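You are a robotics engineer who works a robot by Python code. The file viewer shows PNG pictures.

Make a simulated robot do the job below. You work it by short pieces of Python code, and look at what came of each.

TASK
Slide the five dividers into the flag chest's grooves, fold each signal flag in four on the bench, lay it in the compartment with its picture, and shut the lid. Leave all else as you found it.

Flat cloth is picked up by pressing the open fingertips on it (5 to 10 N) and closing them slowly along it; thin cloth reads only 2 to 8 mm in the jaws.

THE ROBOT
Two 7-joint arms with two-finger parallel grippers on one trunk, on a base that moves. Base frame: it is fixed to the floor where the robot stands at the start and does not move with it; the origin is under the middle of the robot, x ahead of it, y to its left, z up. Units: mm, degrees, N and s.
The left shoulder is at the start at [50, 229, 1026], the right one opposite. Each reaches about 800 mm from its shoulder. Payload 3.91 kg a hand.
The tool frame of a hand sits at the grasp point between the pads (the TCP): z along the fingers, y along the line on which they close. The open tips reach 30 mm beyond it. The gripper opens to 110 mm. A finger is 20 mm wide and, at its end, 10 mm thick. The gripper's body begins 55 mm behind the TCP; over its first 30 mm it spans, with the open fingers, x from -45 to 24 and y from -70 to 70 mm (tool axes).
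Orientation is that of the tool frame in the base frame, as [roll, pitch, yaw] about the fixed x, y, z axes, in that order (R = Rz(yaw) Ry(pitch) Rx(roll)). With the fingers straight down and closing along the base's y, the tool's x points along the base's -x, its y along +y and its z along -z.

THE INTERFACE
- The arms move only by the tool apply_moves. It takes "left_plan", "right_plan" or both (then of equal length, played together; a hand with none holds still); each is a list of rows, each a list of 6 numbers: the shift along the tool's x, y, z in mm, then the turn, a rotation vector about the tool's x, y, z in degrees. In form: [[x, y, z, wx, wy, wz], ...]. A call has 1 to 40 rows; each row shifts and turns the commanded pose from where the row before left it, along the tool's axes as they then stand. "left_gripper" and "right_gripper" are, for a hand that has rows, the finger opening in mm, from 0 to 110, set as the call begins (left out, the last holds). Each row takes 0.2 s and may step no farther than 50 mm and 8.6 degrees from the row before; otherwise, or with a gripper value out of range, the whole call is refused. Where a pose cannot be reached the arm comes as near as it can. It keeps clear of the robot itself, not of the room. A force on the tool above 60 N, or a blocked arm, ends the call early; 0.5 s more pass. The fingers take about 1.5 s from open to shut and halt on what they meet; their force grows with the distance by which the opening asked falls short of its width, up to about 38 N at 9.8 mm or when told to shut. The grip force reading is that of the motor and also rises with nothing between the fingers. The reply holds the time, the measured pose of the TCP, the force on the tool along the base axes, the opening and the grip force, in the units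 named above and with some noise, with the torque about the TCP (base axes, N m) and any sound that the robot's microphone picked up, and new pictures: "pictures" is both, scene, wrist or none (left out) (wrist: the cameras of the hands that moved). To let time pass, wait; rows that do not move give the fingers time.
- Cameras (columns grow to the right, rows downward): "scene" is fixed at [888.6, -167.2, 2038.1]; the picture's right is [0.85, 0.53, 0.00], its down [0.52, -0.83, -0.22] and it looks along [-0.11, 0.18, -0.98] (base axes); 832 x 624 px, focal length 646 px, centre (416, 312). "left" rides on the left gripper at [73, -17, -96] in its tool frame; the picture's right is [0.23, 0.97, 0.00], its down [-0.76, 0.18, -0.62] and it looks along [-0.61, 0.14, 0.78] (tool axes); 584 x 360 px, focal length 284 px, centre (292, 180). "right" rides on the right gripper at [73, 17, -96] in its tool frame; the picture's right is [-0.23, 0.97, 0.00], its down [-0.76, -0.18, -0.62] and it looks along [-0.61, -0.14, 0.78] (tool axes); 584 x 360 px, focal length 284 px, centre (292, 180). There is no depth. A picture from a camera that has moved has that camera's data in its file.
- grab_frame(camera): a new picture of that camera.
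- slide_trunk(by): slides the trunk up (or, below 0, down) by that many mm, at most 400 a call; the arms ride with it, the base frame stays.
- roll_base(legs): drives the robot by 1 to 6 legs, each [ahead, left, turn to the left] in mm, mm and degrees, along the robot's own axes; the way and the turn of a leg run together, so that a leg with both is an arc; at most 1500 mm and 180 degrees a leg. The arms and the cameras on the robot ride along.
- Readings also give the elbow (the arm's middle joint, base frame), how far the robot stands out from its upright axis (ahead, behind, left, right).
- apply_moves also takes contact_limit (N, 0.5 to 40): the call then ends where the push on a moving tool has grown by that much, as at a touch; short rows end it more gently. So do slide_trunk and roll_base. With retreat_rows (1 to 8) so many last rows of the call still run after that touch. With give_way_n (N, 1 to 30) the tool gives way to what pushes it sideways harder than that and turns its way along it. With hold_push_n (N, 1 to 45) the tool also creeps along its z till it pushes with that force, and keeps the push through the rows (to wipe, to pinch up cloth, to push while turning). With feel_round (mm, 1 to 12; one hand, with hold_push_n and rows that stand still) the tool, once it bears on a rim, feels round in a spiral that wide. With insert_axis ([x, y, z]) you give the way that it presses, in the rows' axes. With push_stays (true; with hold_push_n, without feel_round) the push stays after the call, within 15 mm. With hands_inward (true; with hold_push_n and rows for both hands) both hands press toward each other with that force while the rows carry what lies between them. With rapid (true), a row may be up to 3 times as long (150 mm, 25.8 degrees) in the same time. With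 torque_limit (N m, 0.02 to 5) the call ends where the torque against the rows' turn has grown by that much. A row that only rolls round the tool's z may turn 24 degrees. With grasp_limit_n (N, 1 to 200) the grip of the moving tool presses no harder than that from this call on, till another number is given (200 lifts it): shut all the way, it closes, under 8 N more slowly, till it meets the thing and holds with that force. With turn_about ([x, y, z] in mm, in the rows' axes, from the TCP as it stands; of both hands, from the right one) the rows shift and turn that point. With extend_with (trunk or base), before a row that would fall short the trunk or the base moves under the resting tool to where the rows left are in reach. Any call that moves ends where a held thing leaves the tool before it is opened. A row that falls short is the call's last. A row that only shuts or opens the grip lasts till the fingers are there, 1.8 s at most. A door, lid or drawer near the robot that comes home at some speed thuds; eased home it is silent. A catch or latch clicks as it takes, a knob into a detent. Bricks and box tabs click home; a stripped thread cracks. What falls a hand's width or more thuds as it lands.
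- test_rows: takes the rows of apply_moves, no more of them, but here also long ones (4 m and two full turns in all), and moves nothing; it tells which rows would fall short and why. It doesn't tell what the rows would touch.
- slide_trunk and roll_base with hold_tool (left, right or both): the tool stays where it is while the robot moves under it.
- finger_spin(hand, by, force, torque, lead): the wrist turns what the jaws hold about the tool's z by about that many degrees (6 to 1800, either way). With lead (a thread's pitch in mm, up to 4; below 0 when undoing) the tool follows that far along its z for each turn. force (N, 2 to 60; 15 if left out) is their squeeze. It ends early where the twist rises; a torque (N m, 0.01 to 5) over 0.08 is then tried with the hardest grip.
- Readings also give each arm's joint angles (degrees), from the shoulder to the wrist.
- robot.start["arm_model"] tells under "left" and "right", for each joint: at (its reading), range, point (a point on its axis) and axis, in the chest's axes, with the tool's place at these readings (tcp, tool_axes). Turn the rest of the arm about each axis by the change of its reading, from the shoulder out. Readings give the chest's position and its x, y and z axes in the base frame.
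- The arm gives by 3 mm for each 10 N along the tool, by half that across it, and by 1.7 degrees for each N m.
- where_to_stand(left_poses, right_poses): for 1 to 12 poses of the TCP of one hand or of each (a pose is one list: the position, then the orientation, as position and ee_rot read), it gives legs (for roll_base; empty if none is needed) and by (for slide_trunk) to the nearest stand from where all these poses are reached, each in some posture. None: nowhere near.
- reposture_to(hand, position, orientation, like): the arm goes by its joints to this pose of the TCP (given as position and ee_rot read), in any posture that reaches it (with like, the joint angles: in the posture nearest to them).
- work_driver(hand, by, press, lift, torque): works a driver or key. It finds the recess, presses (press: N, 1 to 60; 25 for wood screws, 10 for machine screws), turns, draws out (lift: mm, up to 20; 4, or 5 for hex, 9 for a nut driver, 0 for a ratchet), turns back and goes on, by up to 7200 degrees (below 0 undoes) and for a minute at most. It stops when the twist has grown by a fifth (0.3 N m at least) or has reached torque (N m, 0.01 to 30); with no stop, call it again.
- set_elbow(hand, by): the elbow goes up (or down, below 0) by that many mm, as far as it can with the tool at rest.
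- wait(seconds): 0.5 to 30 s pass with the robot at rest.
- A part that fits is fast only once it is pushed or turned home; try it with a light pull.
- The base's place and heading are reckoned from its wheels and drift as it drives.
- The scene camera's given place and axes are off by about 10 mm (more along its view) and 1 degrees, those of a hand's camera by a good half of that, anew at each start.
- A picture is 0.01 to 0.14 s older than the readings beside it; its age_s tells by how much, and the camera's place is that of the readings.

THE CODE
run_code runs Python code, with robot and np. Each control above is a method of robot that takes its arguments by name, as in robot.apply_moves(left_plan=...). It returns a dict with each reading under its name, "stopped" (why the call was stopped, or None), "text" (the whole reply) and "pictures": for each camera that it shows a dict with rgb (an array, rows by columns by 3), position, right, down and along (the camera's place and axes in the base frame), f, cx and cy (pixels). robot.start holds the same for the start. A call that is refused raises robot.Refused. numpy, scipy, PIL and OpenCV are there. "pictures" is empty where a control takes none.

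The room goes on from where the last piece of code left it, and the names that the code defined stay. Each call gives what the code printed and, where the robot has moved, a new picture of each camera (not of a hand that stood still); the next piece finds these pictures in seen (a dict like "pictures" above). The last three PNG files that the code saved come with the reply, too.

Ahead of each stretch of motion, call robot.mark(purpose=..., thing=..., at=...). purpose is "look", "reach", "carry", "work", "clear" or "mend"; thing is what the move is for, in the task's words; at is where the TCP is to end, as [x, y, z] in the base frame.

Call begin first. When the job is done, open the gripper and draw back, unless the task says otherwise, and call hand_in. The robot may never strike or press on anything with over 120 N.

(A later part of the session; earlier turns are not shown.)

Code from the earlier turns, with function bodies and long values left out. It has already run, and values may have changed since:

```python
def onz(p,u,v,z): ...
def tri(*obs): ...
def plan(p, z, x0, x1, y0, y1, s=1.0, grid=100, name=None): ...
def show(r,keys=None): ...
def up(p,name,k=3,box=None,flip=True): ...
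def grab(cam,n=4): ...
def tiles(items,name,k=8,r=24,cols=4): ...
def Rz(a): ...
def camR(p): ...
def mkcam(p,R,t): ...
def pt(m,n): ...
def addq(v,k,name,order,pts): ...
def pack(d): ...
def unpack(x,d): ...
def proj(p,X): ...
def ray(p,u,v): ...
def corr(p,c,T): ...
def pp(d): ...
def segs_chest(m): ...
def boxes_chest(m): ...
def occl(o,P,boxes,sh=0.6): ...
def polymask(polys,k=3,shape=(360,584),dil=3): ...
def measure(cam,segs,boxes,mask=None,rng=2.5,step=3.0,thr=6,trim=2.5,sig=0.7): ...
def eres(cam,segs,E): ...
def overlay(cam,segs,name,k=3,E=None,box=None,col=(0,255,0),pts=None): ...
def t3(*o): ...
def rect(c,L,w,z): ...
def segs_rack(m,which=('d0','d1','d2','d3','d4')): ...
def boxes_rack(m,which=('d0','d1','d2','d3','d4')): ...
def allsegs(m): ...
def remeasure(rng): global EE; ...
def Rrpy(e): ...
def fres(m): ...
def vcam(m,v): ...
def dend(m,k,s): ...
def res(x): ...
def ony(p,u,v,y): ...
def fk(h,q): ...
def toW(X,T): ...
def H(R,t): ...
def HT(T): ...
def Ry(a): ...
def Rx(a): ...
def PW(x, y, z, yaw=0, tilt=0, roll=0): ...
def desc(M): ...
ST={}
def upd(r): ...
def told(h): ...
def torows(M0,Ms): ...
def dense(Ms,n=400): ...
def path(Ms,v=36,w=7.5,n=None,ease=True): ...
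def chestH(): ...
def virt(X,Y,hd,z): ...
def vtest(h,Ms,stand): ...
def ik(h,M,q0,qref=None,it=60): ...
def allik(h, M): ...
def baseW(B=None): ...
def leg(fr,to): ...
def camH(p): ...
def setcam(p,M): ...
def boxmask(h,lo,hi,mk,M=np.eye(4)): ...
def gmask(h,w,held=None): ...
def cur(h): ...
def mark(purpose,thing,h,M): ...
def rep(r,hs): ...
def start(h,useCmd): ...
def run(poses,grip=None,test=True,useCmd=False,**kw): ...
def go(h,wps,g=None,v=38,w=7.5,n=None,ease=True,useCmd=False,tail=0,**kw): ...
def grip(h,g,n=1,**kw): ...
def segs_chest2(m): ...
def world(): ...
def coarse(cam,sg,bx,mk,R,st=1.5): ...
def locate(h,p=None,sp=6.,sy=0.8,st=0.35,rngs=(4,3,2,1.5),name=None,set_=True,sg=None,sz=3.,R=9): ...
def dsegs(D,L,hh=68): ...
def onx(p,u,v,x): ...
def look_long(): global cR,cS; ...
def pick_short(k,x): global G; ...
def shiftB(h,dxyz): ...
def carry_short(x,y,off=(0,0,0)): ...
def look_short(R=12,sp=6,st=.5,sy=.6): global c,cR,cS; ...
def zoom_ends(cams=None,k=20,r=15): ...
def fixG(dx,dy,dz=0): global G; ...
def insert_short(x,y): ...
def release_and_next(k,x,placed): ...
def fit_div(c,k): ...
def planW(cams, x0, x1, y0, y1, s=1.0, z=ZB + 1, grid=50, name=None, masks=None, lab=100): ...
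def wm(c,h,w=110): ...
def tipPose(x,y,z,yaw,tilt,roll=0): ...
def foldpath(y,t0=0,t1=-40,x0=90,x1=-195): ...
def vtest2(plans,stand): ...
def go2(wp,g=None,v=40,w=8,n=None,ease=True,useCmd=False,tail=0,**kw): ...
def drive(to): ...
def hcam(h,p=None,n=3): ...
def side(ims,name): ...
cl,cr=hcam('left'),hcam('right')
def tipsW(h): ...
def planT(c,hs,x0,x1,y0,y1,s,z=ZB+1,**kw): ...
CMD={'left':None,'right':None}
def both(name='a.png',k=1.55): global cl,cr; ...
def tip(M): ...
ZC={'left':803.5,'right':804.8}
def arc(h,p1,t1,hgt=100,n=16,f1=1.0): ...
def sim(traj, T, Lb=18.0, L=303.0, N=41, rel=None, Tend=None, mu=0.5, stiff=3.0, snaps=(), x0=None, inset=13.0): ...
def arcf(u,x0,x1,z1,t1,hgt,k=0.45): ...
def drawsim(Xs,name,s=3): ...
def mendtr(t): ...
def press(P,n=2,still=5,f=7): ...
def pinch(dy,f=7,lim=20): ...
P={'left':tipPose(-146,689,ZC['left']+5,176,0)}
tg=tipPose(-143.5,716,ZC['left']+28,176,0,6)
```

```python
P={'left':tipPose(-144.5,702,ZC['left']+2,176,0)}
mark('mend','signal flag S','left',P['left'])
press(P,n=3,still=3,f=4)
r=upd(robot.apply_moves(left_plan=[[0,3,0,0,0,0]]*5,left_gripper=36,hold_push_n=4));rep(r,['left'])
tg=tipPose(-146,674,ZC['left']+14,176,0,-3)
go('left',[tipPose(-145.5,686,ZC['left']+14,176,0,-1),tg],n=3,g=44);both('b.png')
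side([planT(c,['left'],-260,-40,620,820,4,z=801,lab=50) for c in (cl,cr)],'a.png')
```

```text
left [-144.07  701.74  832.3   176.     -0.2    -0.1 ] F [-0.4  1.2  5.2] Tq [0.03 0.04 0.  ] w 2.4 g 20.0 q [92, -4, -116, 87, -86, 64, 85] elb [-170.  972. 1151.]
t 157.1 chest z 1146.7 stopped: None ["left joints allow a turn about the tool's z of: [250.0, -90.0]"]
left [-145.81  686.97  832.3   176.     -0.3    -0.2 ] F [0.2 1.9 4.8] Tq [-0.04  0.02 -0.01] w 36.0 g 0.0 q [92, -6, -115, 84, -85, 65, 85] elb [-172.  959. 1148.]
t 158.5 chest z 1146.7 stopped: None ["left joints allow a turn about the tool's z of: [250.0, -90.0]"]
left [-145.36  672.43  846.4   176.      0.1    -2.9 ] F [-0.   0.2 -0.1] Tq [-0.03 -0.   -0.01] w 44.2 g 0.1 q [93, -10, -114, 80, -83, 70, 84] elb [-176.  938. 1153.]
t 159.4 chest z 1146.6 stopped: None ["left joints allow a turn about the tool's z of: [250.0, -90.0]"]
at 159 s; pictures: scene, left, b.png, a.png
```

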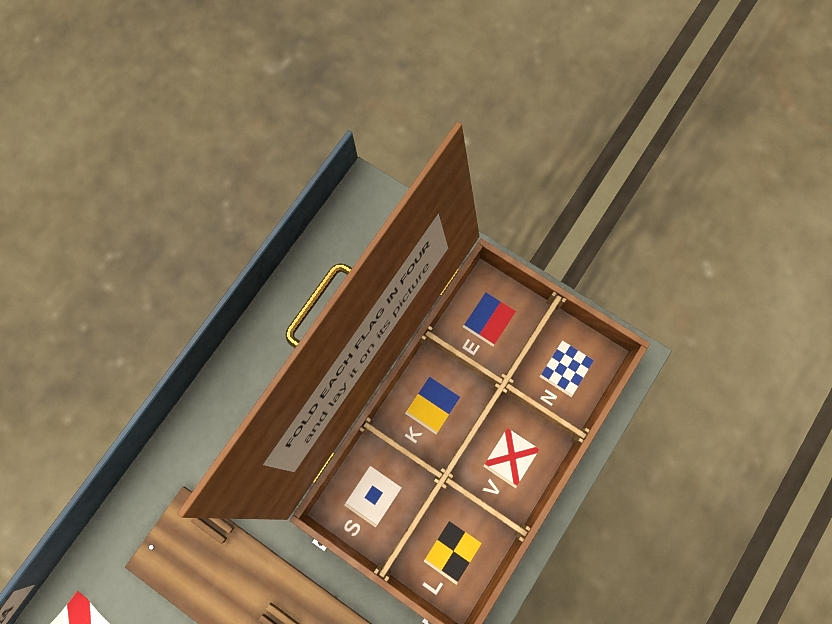

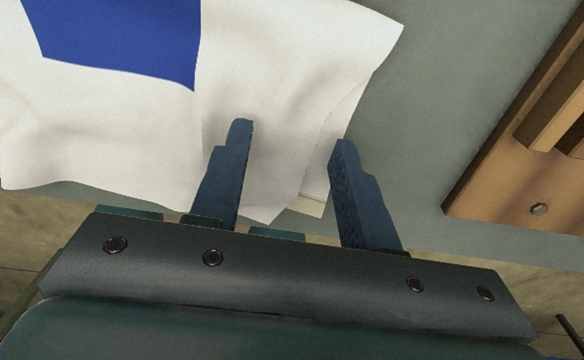

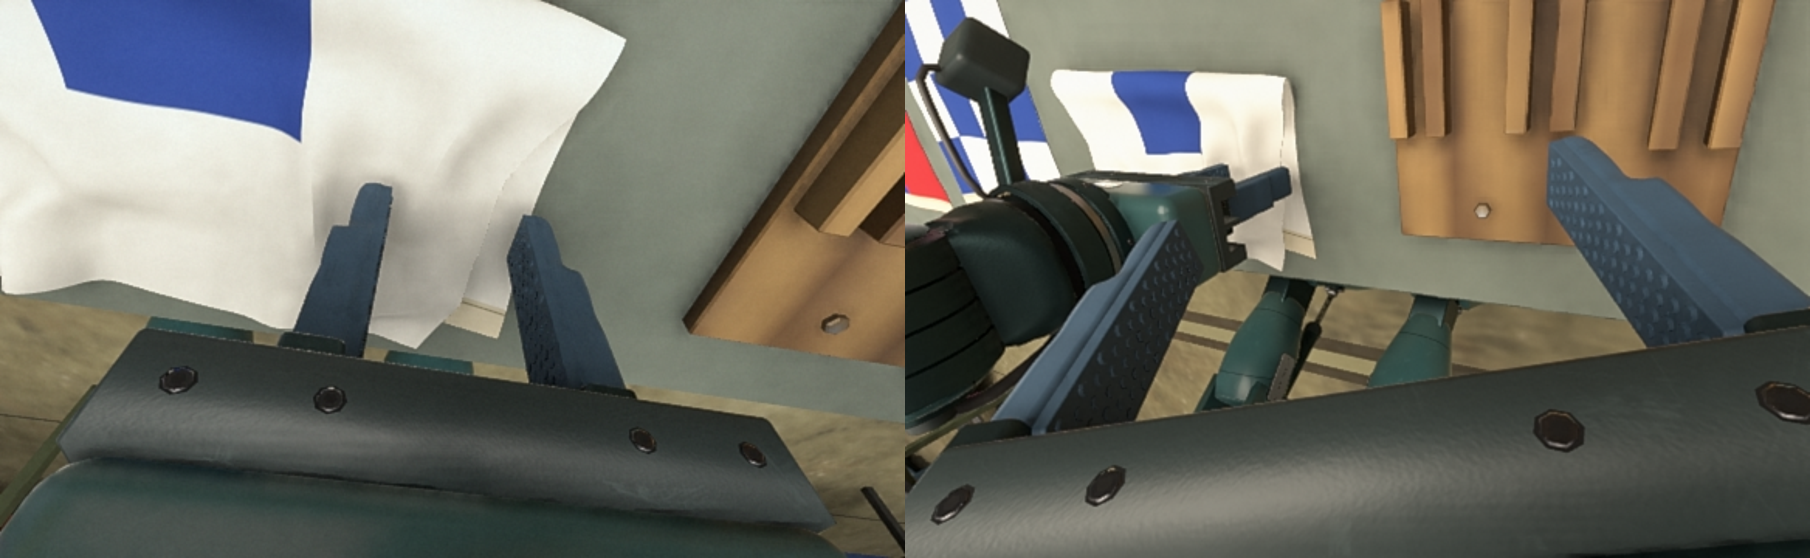

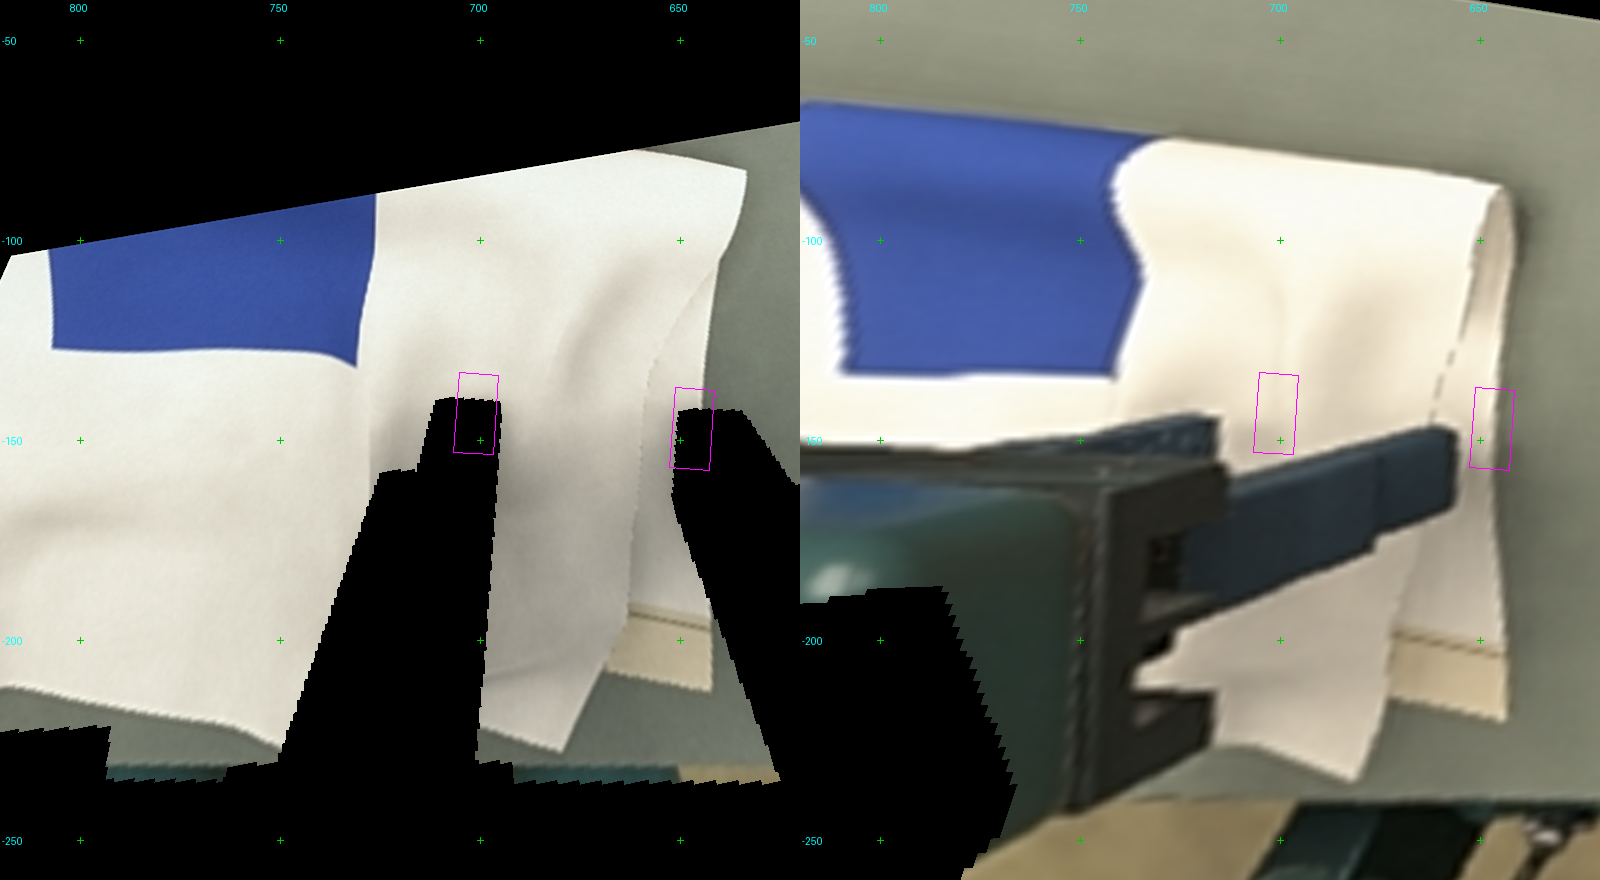

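```python
P={'left':tipPose(-145,664,ZC['left']+1,177,0,-3.2)}
mark('work','signal flag S','left',P['left'])
r=press(P,n=2,still=4,f=8)
def loadsplit(h):
    M=told(h);F=M[:3,:3].T@np.array(ST[h+'_wrist_force']);T=M[:3,:3].T@np.array(ST[h+'_wrist_torque'])*1000
    # T_x = y*Fz - 30*Fy
    y=(T[0]+30*F[1])/F[2];print(h,'load acts at tool y',round(y,1),'F',F);return y
loadsplit('left');both('b.png')
```

```text
left [-145.31  662.58  832.4   176.8     0.1    -2.6 ] F [-0.5  2.   7.6] Tq [-0.15  0.04 -0.02] w 43.9 g 0.0 q [91, -12, -115, 77, -83, 69, 84] elb [-178.  928. 1142.]
t 160.8 chest z 1146.6 stopped: None ["left joints allow a turn about the tool's z of: [250.0, -90.0]"]
left load acts at tool y 28.8 F [-0.63 -2.27 -7.5 ]
at 161 s; pictures: scene, left, b.png
```

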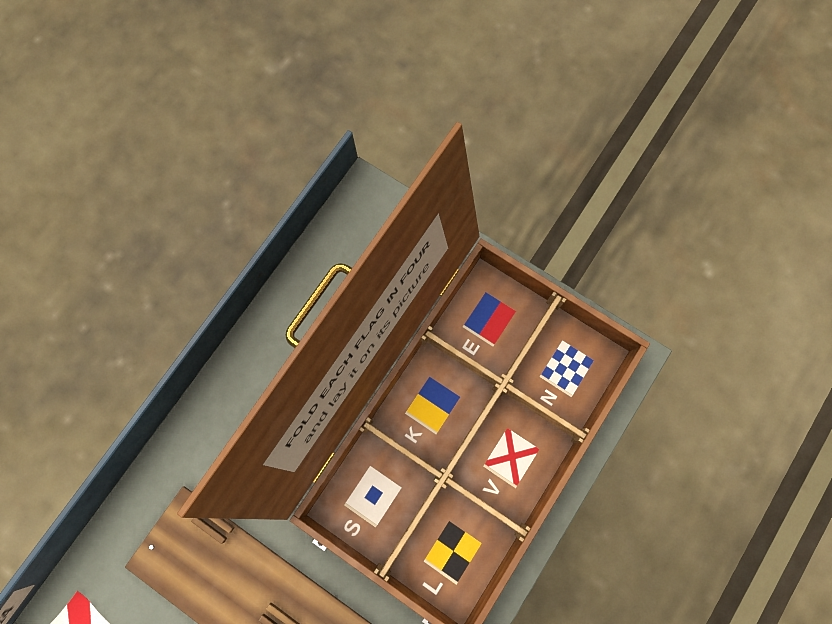

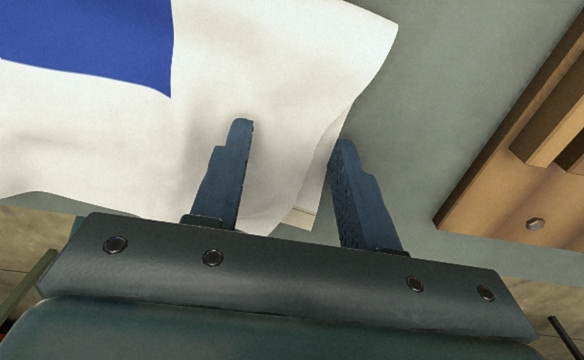

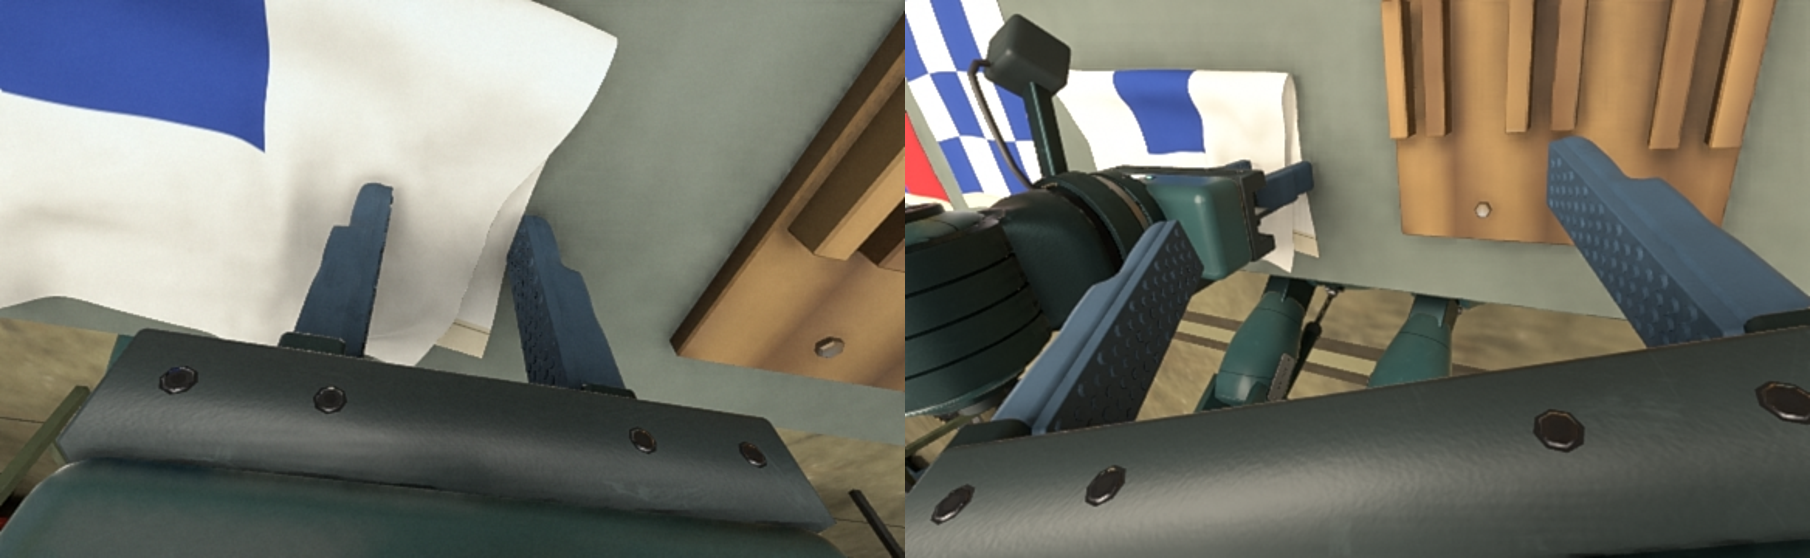

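```python
r=upd(robot.apply_moves(left_plan=[[0,-4,0,0,0,0]]*5+[[0]*6]*2,left_gripper=0,hold_push_n=6,grasp_limit_n=20));rep(r,['left'])
both('b.png');up(cr,'c.png',7,box=(130,30,300,190),flip=False)
side([planT(c,['left'],-260,-40,620,820,4,z=801,lab=50) for c in (cl,cr)],'a.png')
```

```text
left [-144.82  682.45  832.2   176.9    -0.     -3.  ] F [-0.5 -0.7  5.3] Tq [0.03 0.02 0.  ] w 11.6 g 1.1 q [92, -9, -115, 81, -84, 68, 85] elb [-174.  944. 1147.]
t 162.7 chest z 1146.7 stopped: None ["left joints allow a turn about the tool's z of: [250.0, -100.0]"]
at 163 s; pictures: scene, left, b.png, c.png, a.png
```

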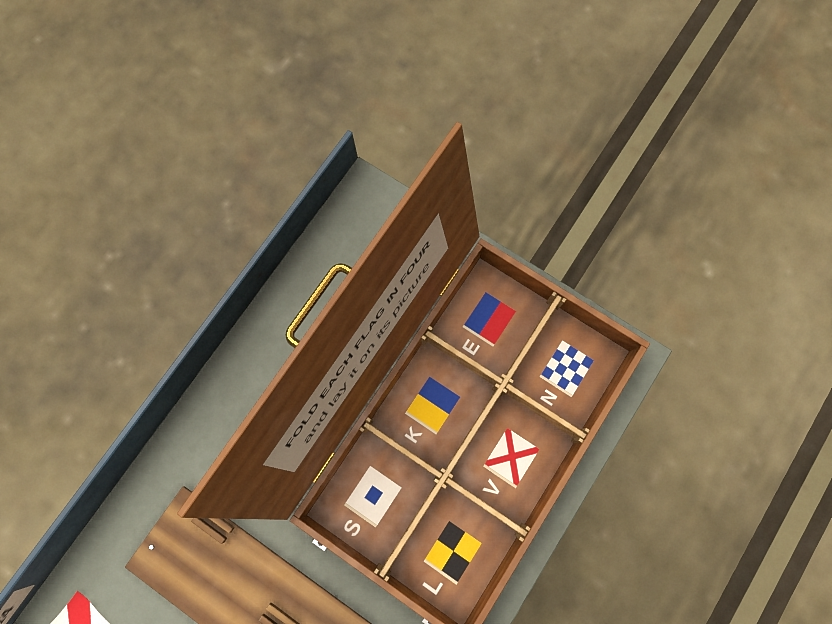

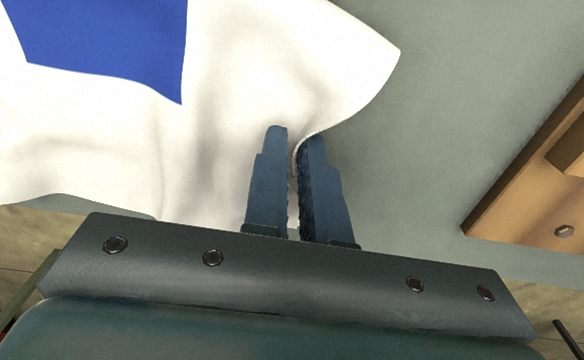

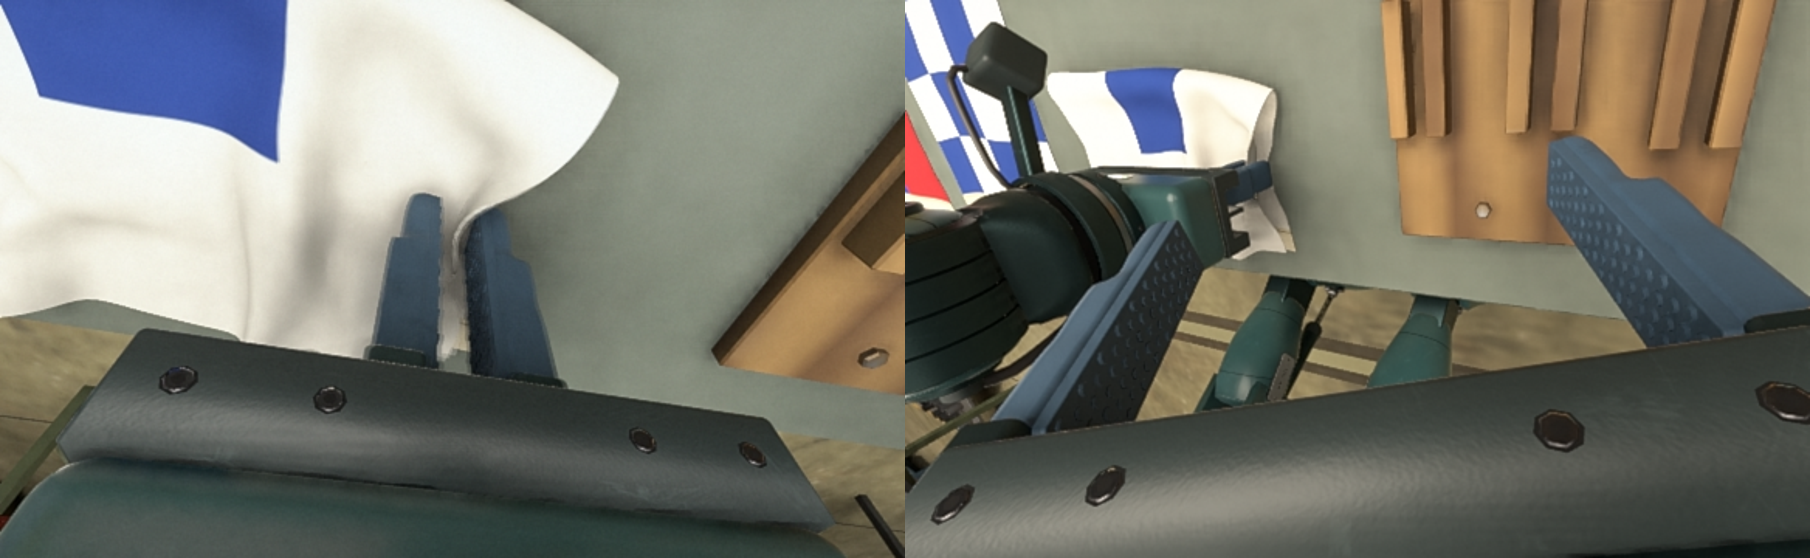

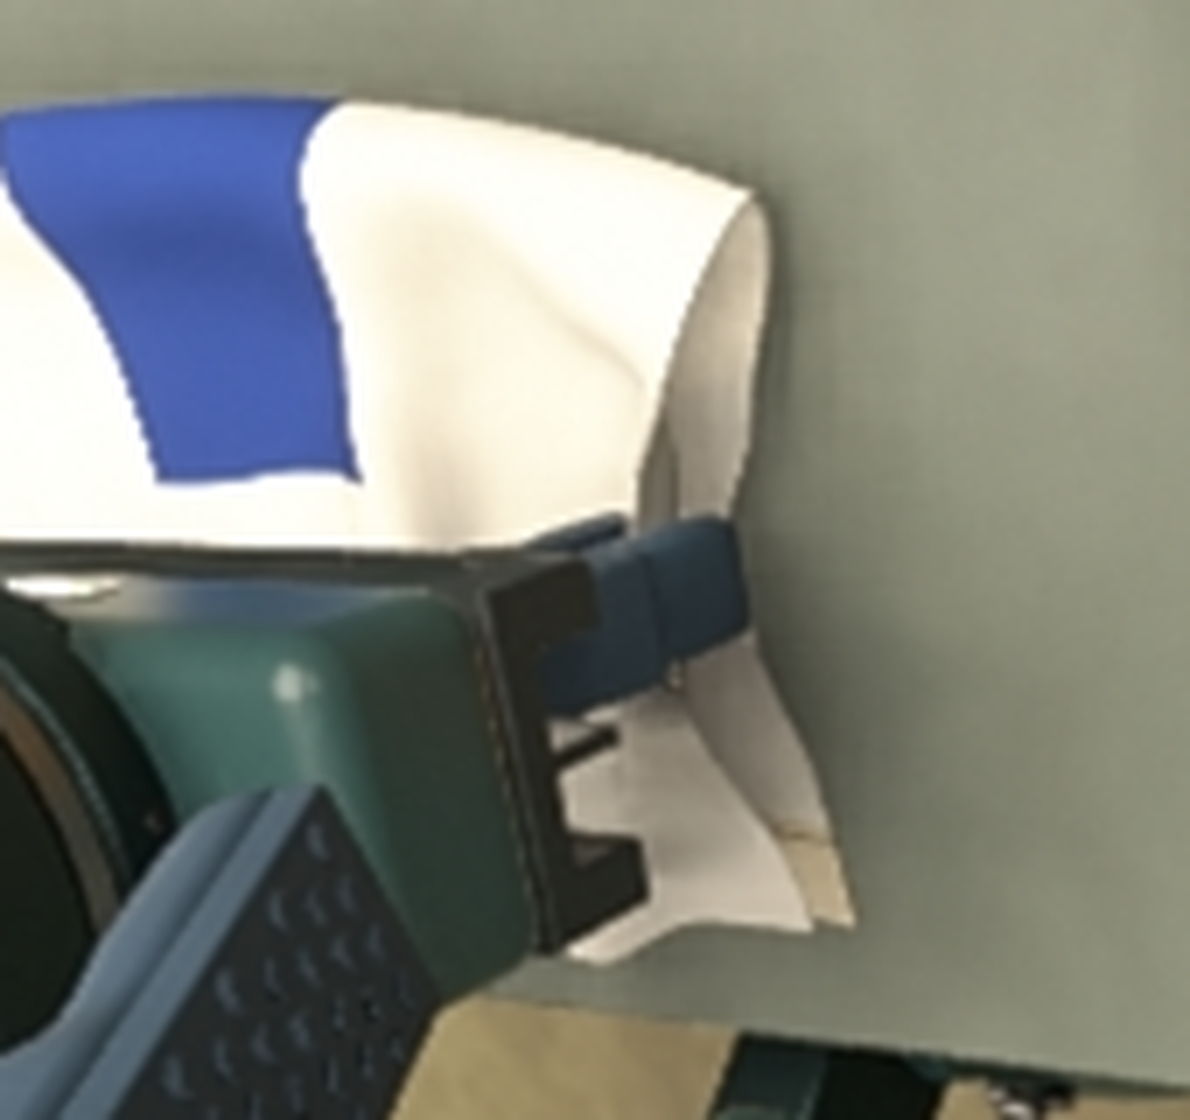

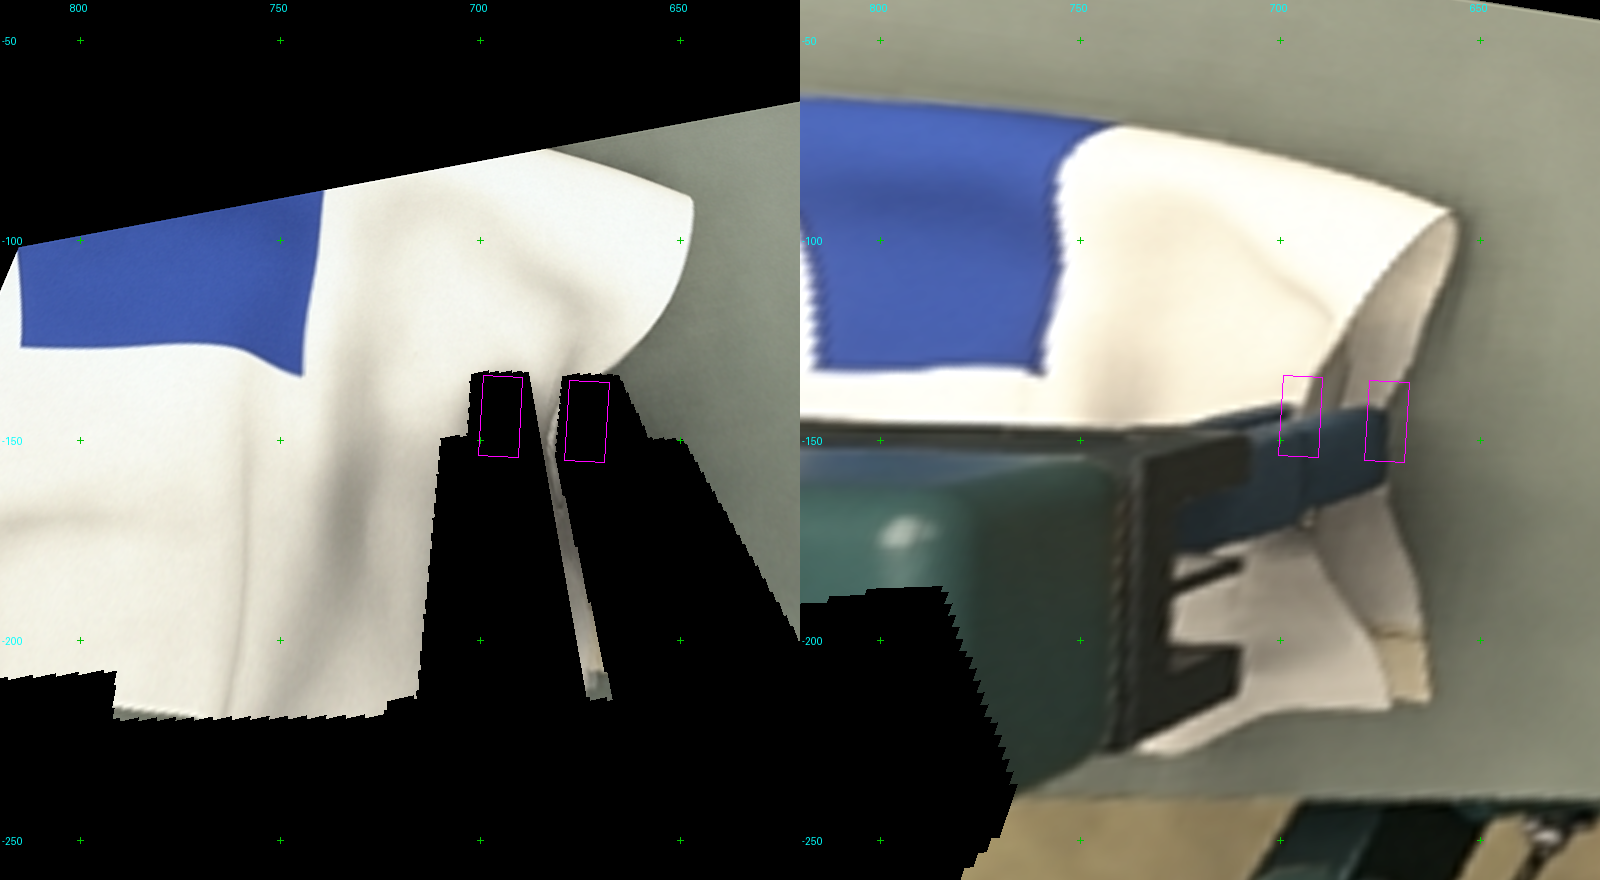

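```python
r=upd(robot.wait(seconds=0.5));rep(r,['left'])
both('b.png');up(cl,'c.png',5,box=(200,60,420,250),flip=False)
```

```text
left [-144.67  681.96  832.4   176.9     0.1    -3.2 ] F [-0.5 -0.8  7.2] Tq [-0.04 -0.   -0.02] w 2.0 g 38.3 q [92, -9, -115, 80, -84, 68, 85] elb [-175.  943. 1146.]
t 163.3 chest z 1146.7 stopped: None []
at 163 s; pictures: scene, left, b.png, c.png
```

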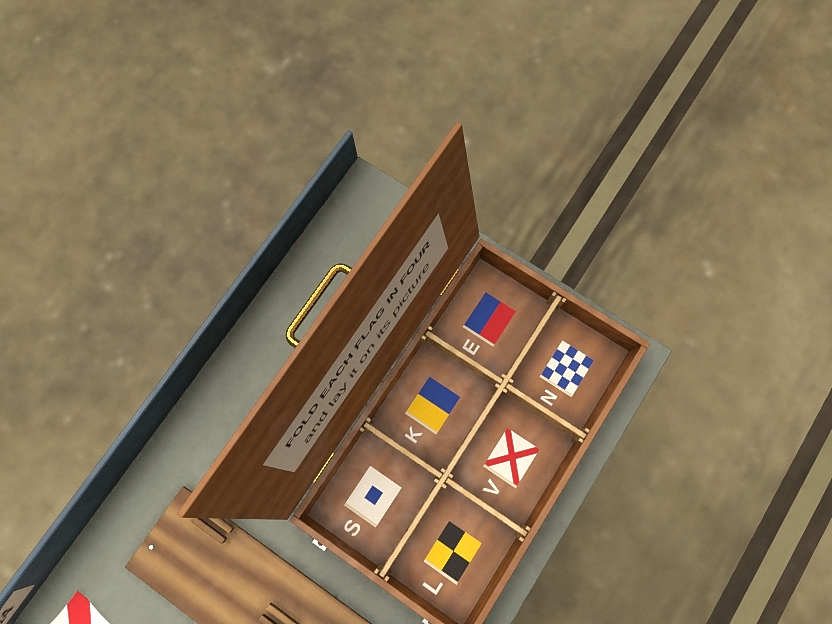

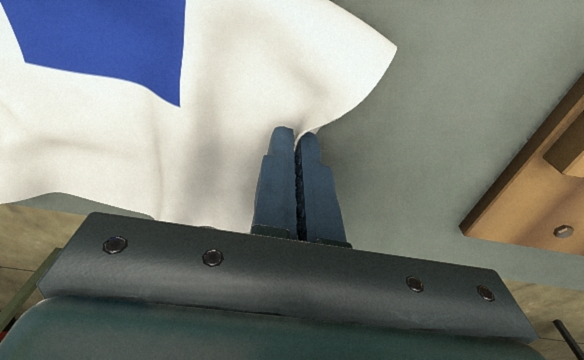

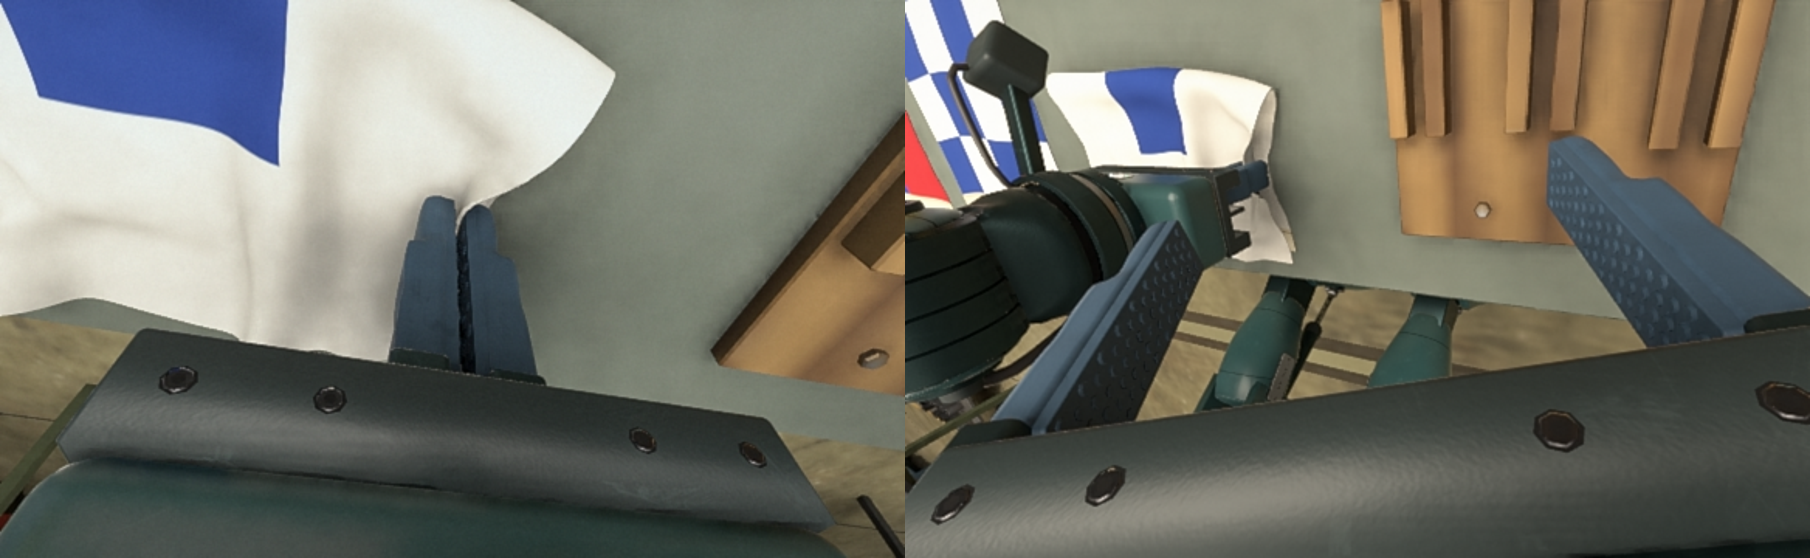

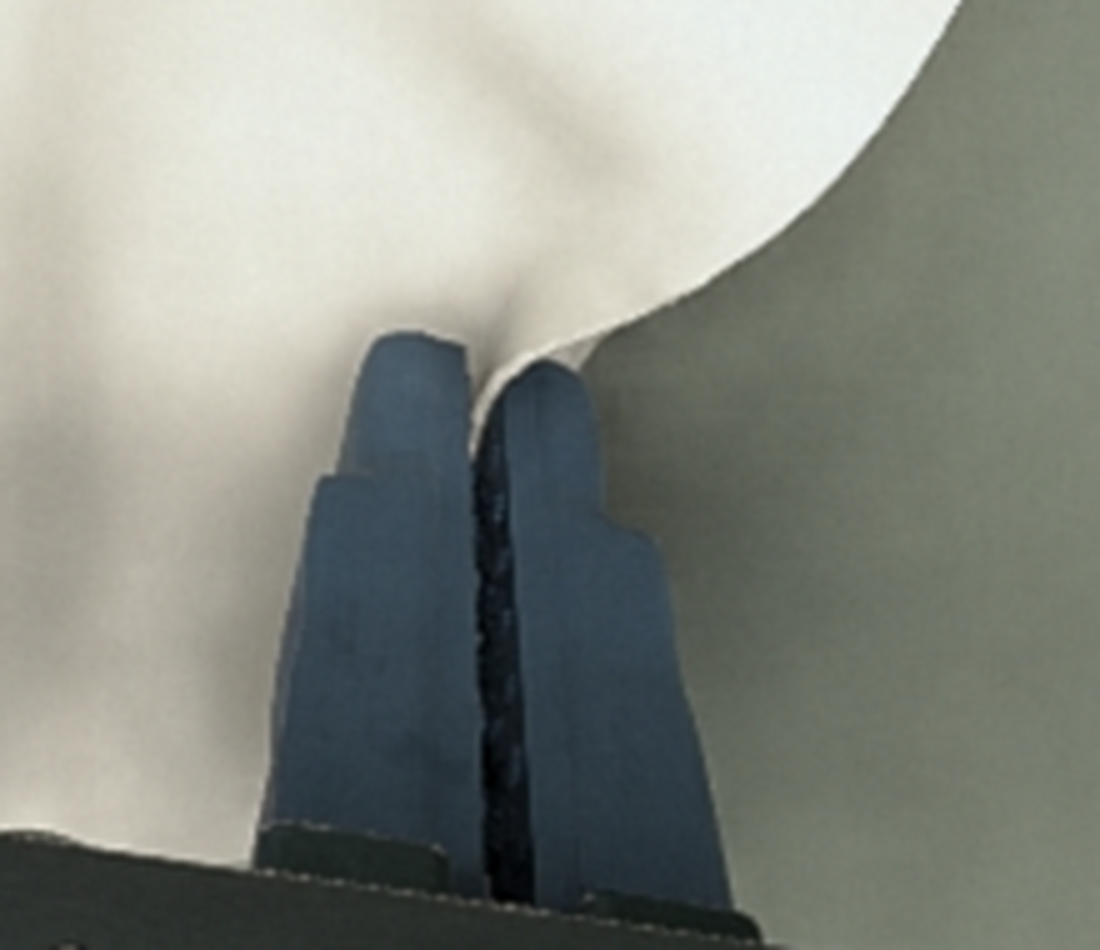

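```python
tg=tipPose(-143,702,ZC['left']+32,177,0,6)
mark('work','signal flag S','left',tg)
go('left',[tg],n=3);both('b.png')
up(cr,'c.png',7,box=(130,30,300,190),flip=False)
```

```text
left [-142.93  706.18  862.8   176.9    -0.2     6.  ] F [-0.   0.3 -0.1] Tq [-0.01 -0.01  0.  ] w 2.0 g 19.5 q [95, 2, -112, 93, -86, 62, 86] elb [-168. 1003. 1164.]
t 164.4 chest z 1146.6 stopped: None ["left joints allow a turn about the tool's z of: [250.0, -90.0]"]
at 164 s; pictures: scene, left, b.png, c.png
```

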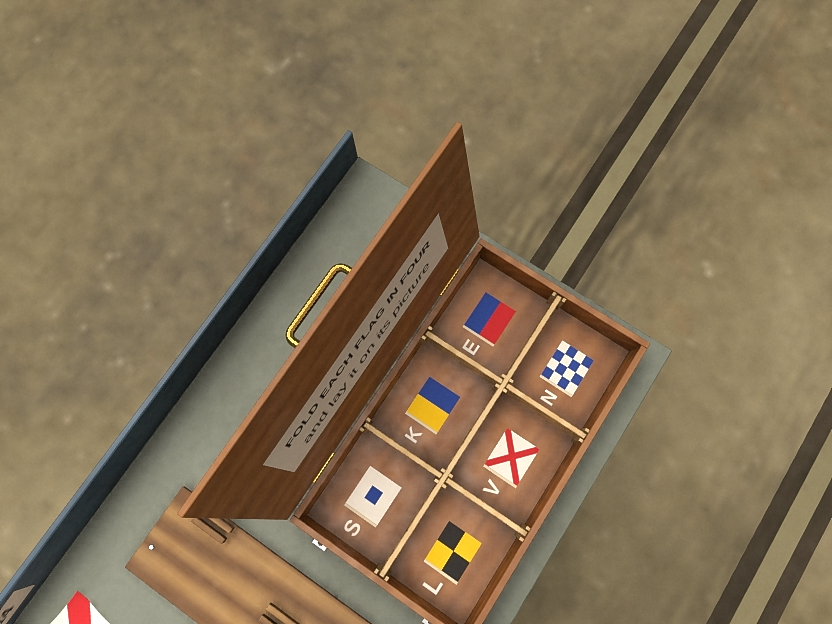

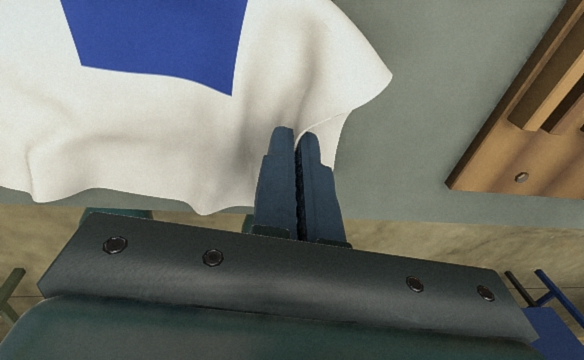

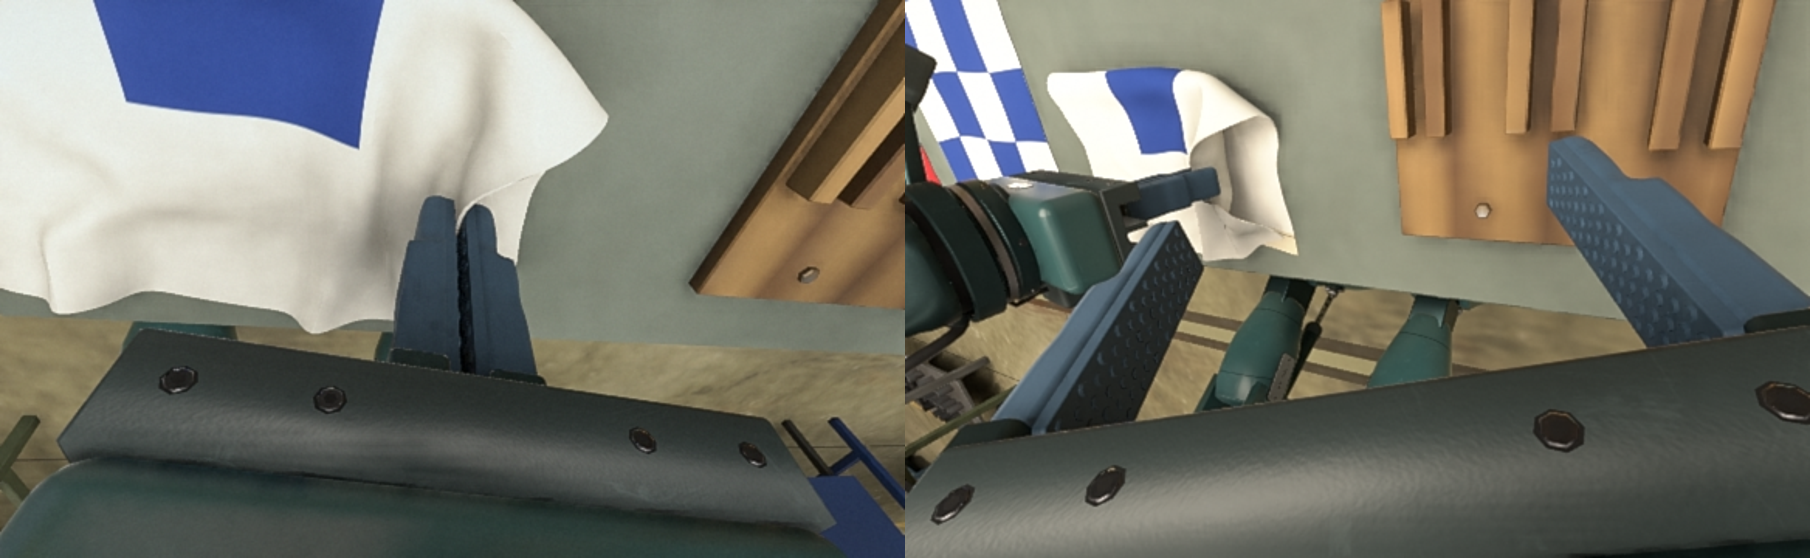

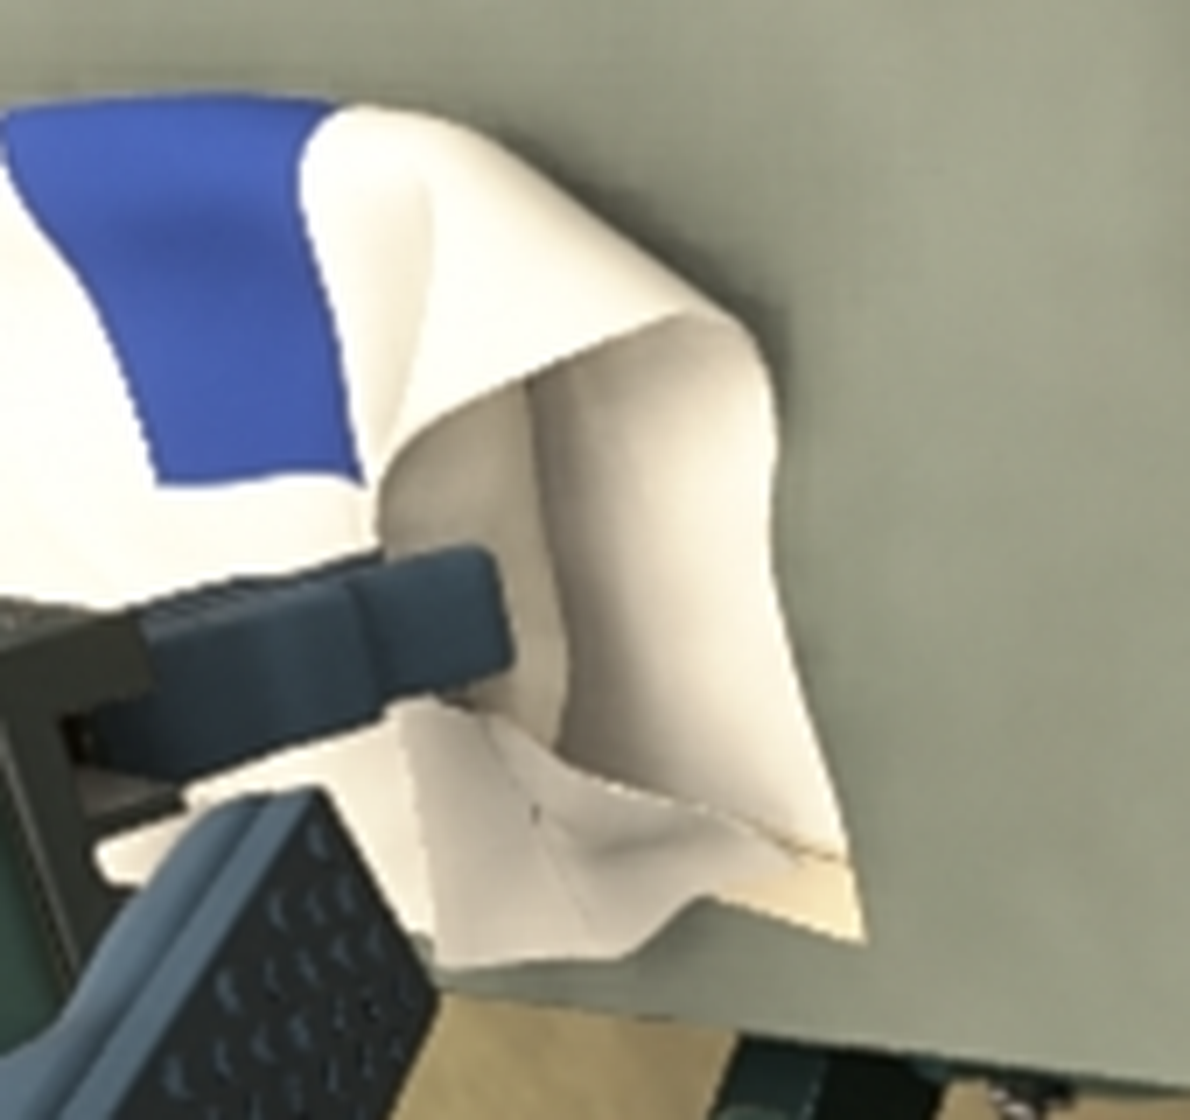

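```python
P={'left':tipPose(-145,683,ZC['left']+1,177,0,-1.5)}
mark('mend','signal flag S','left',P['left'])
press(P,n=3,still=2,f=4)
r=upd(robot.apply_moves(left_plan=[[0,4,0,0,0,0]]*4,hold_push_n=4))
r=upd(robot.apply_moves(left_plan=[[0,3.5,0,0,0,0]]*2+[[0]*6],left_gripper=15,hold_push_n=4));rep(r,['left'])
tg=tipPose(-150,662,ZC['left']+30,90,0,0)
print(robot.test_rows(left_plan=torows(cur('left'),[tg,tipPose(-140,780,ZC['left']+110,90,30),tipPose(-135,850,ZC['left']+25,90,55)]))['text'])
print(robot.test_rows(left_plan=torows(cur('left'),[tipPose(-150,662,ZC['left']+30,270,0,0),tipPose(-140,780,ZC['left']+110,270,-30),tipPose(-135,850,ZC['left']+25,270,-55)]))['text'])
print(tipPose(0,0,0,90,30)[:3,2],tipPose(0,0,0,270,30)[:3,2])
```

```text
left [-145.25  681.8   832.2   177.3     0.2    -1.4 ] F [-0.4  1.9  6. ] Tq [0.05 0.01 0.  ] w 2.0 g 18.8 q [91, -8, -115, 82, -85, 67, 85] elb [-174.  950. 1145.]
t 165.8 chest z 1146.6 stopped: None ["left joints allow a turn about the tool's z of: [250.0, -100.0]"]
left [-146.24  659.06  832.3   177.4     0.1    -1.7 ] F [0.8 1.  2.9] Tq [-0.01 -0.02 -0.01] w 15.0 g 0.3 q [90, -12, -114, 77, -84, 68, 85] elb [-178.  928. 1140.]
t 167.9 chest z 1146.6 stopped: None ["left joints allow a turn about the tool's z of: [250.0, -90.0]"]
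every row is in reach
every row is in reach
[ 0.    0.5  -0.87] [-0.   -0.5  -0.87]
at 168 s; pictures: scene, left
```

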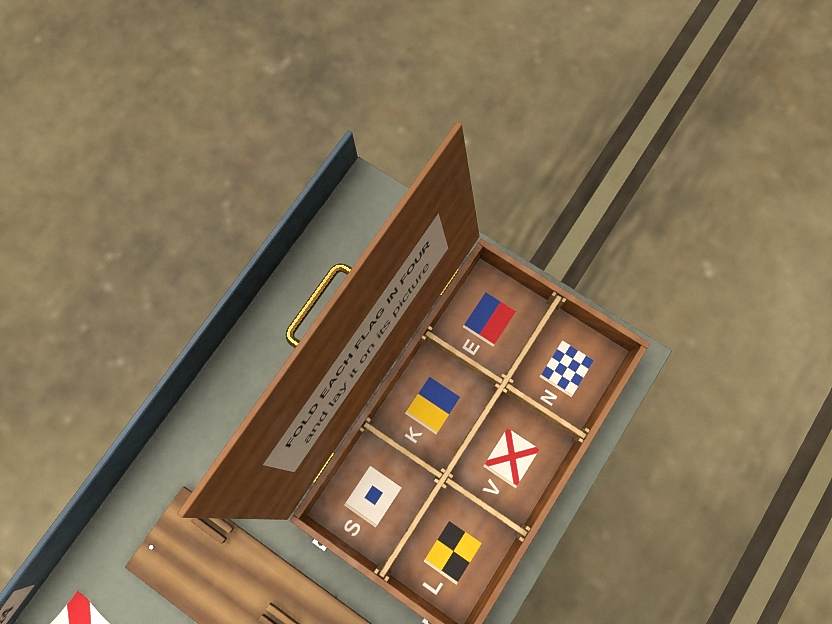

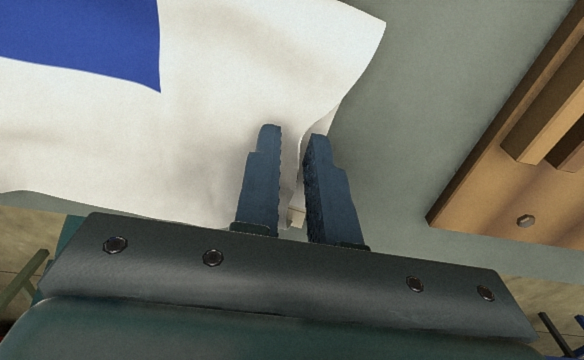

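```python
tg=tipPose(-155,660,ZC['left']+28,88,0,0)
mark('reach','signal flag S','left',tg)
r=go2({'left':[tipPose(-147,659,ZC['left']+22,170,0),tg],'right':[PW(-135,440,1010,180,-15,-28)]},g={'left':54},w=8.4);both('b.png')
side([planT(c,['left'],-260,-40,600,800,4,z=801,lab=50) for c in (cl,cr)],'a.png')
```

```text
left [-155.52  660.18  860.4    87.6    -0.4     0.2 ] F [-0.   0.2 -0.1] Tq [-0.01 -0.    0.  ] w 54.1 g 0.1 q [91, -9, -109, 82, -86, 71, -2] elb [-174.  946. 1146.]
right [-135.02  440.3  1009.4   179.7   -15.    -27.9 ] F [0.1 0.2 0.1] Tq [-0.03  0.03  0.  ] w 110.2 g 0.1 q [117, 90, -112, 114, -68, 70, 18] elb [-460.  249. 1148.]
t 170.8 chest z 1146.7 stopped: None ["left joints allow a turn about the tool's z of: [170.0, -180.0]", "right joints allow a turn about the tool's z of: [150.0, -190.0]"]
at 171 s; pictures: scene, right, left, b.png, a.png
```

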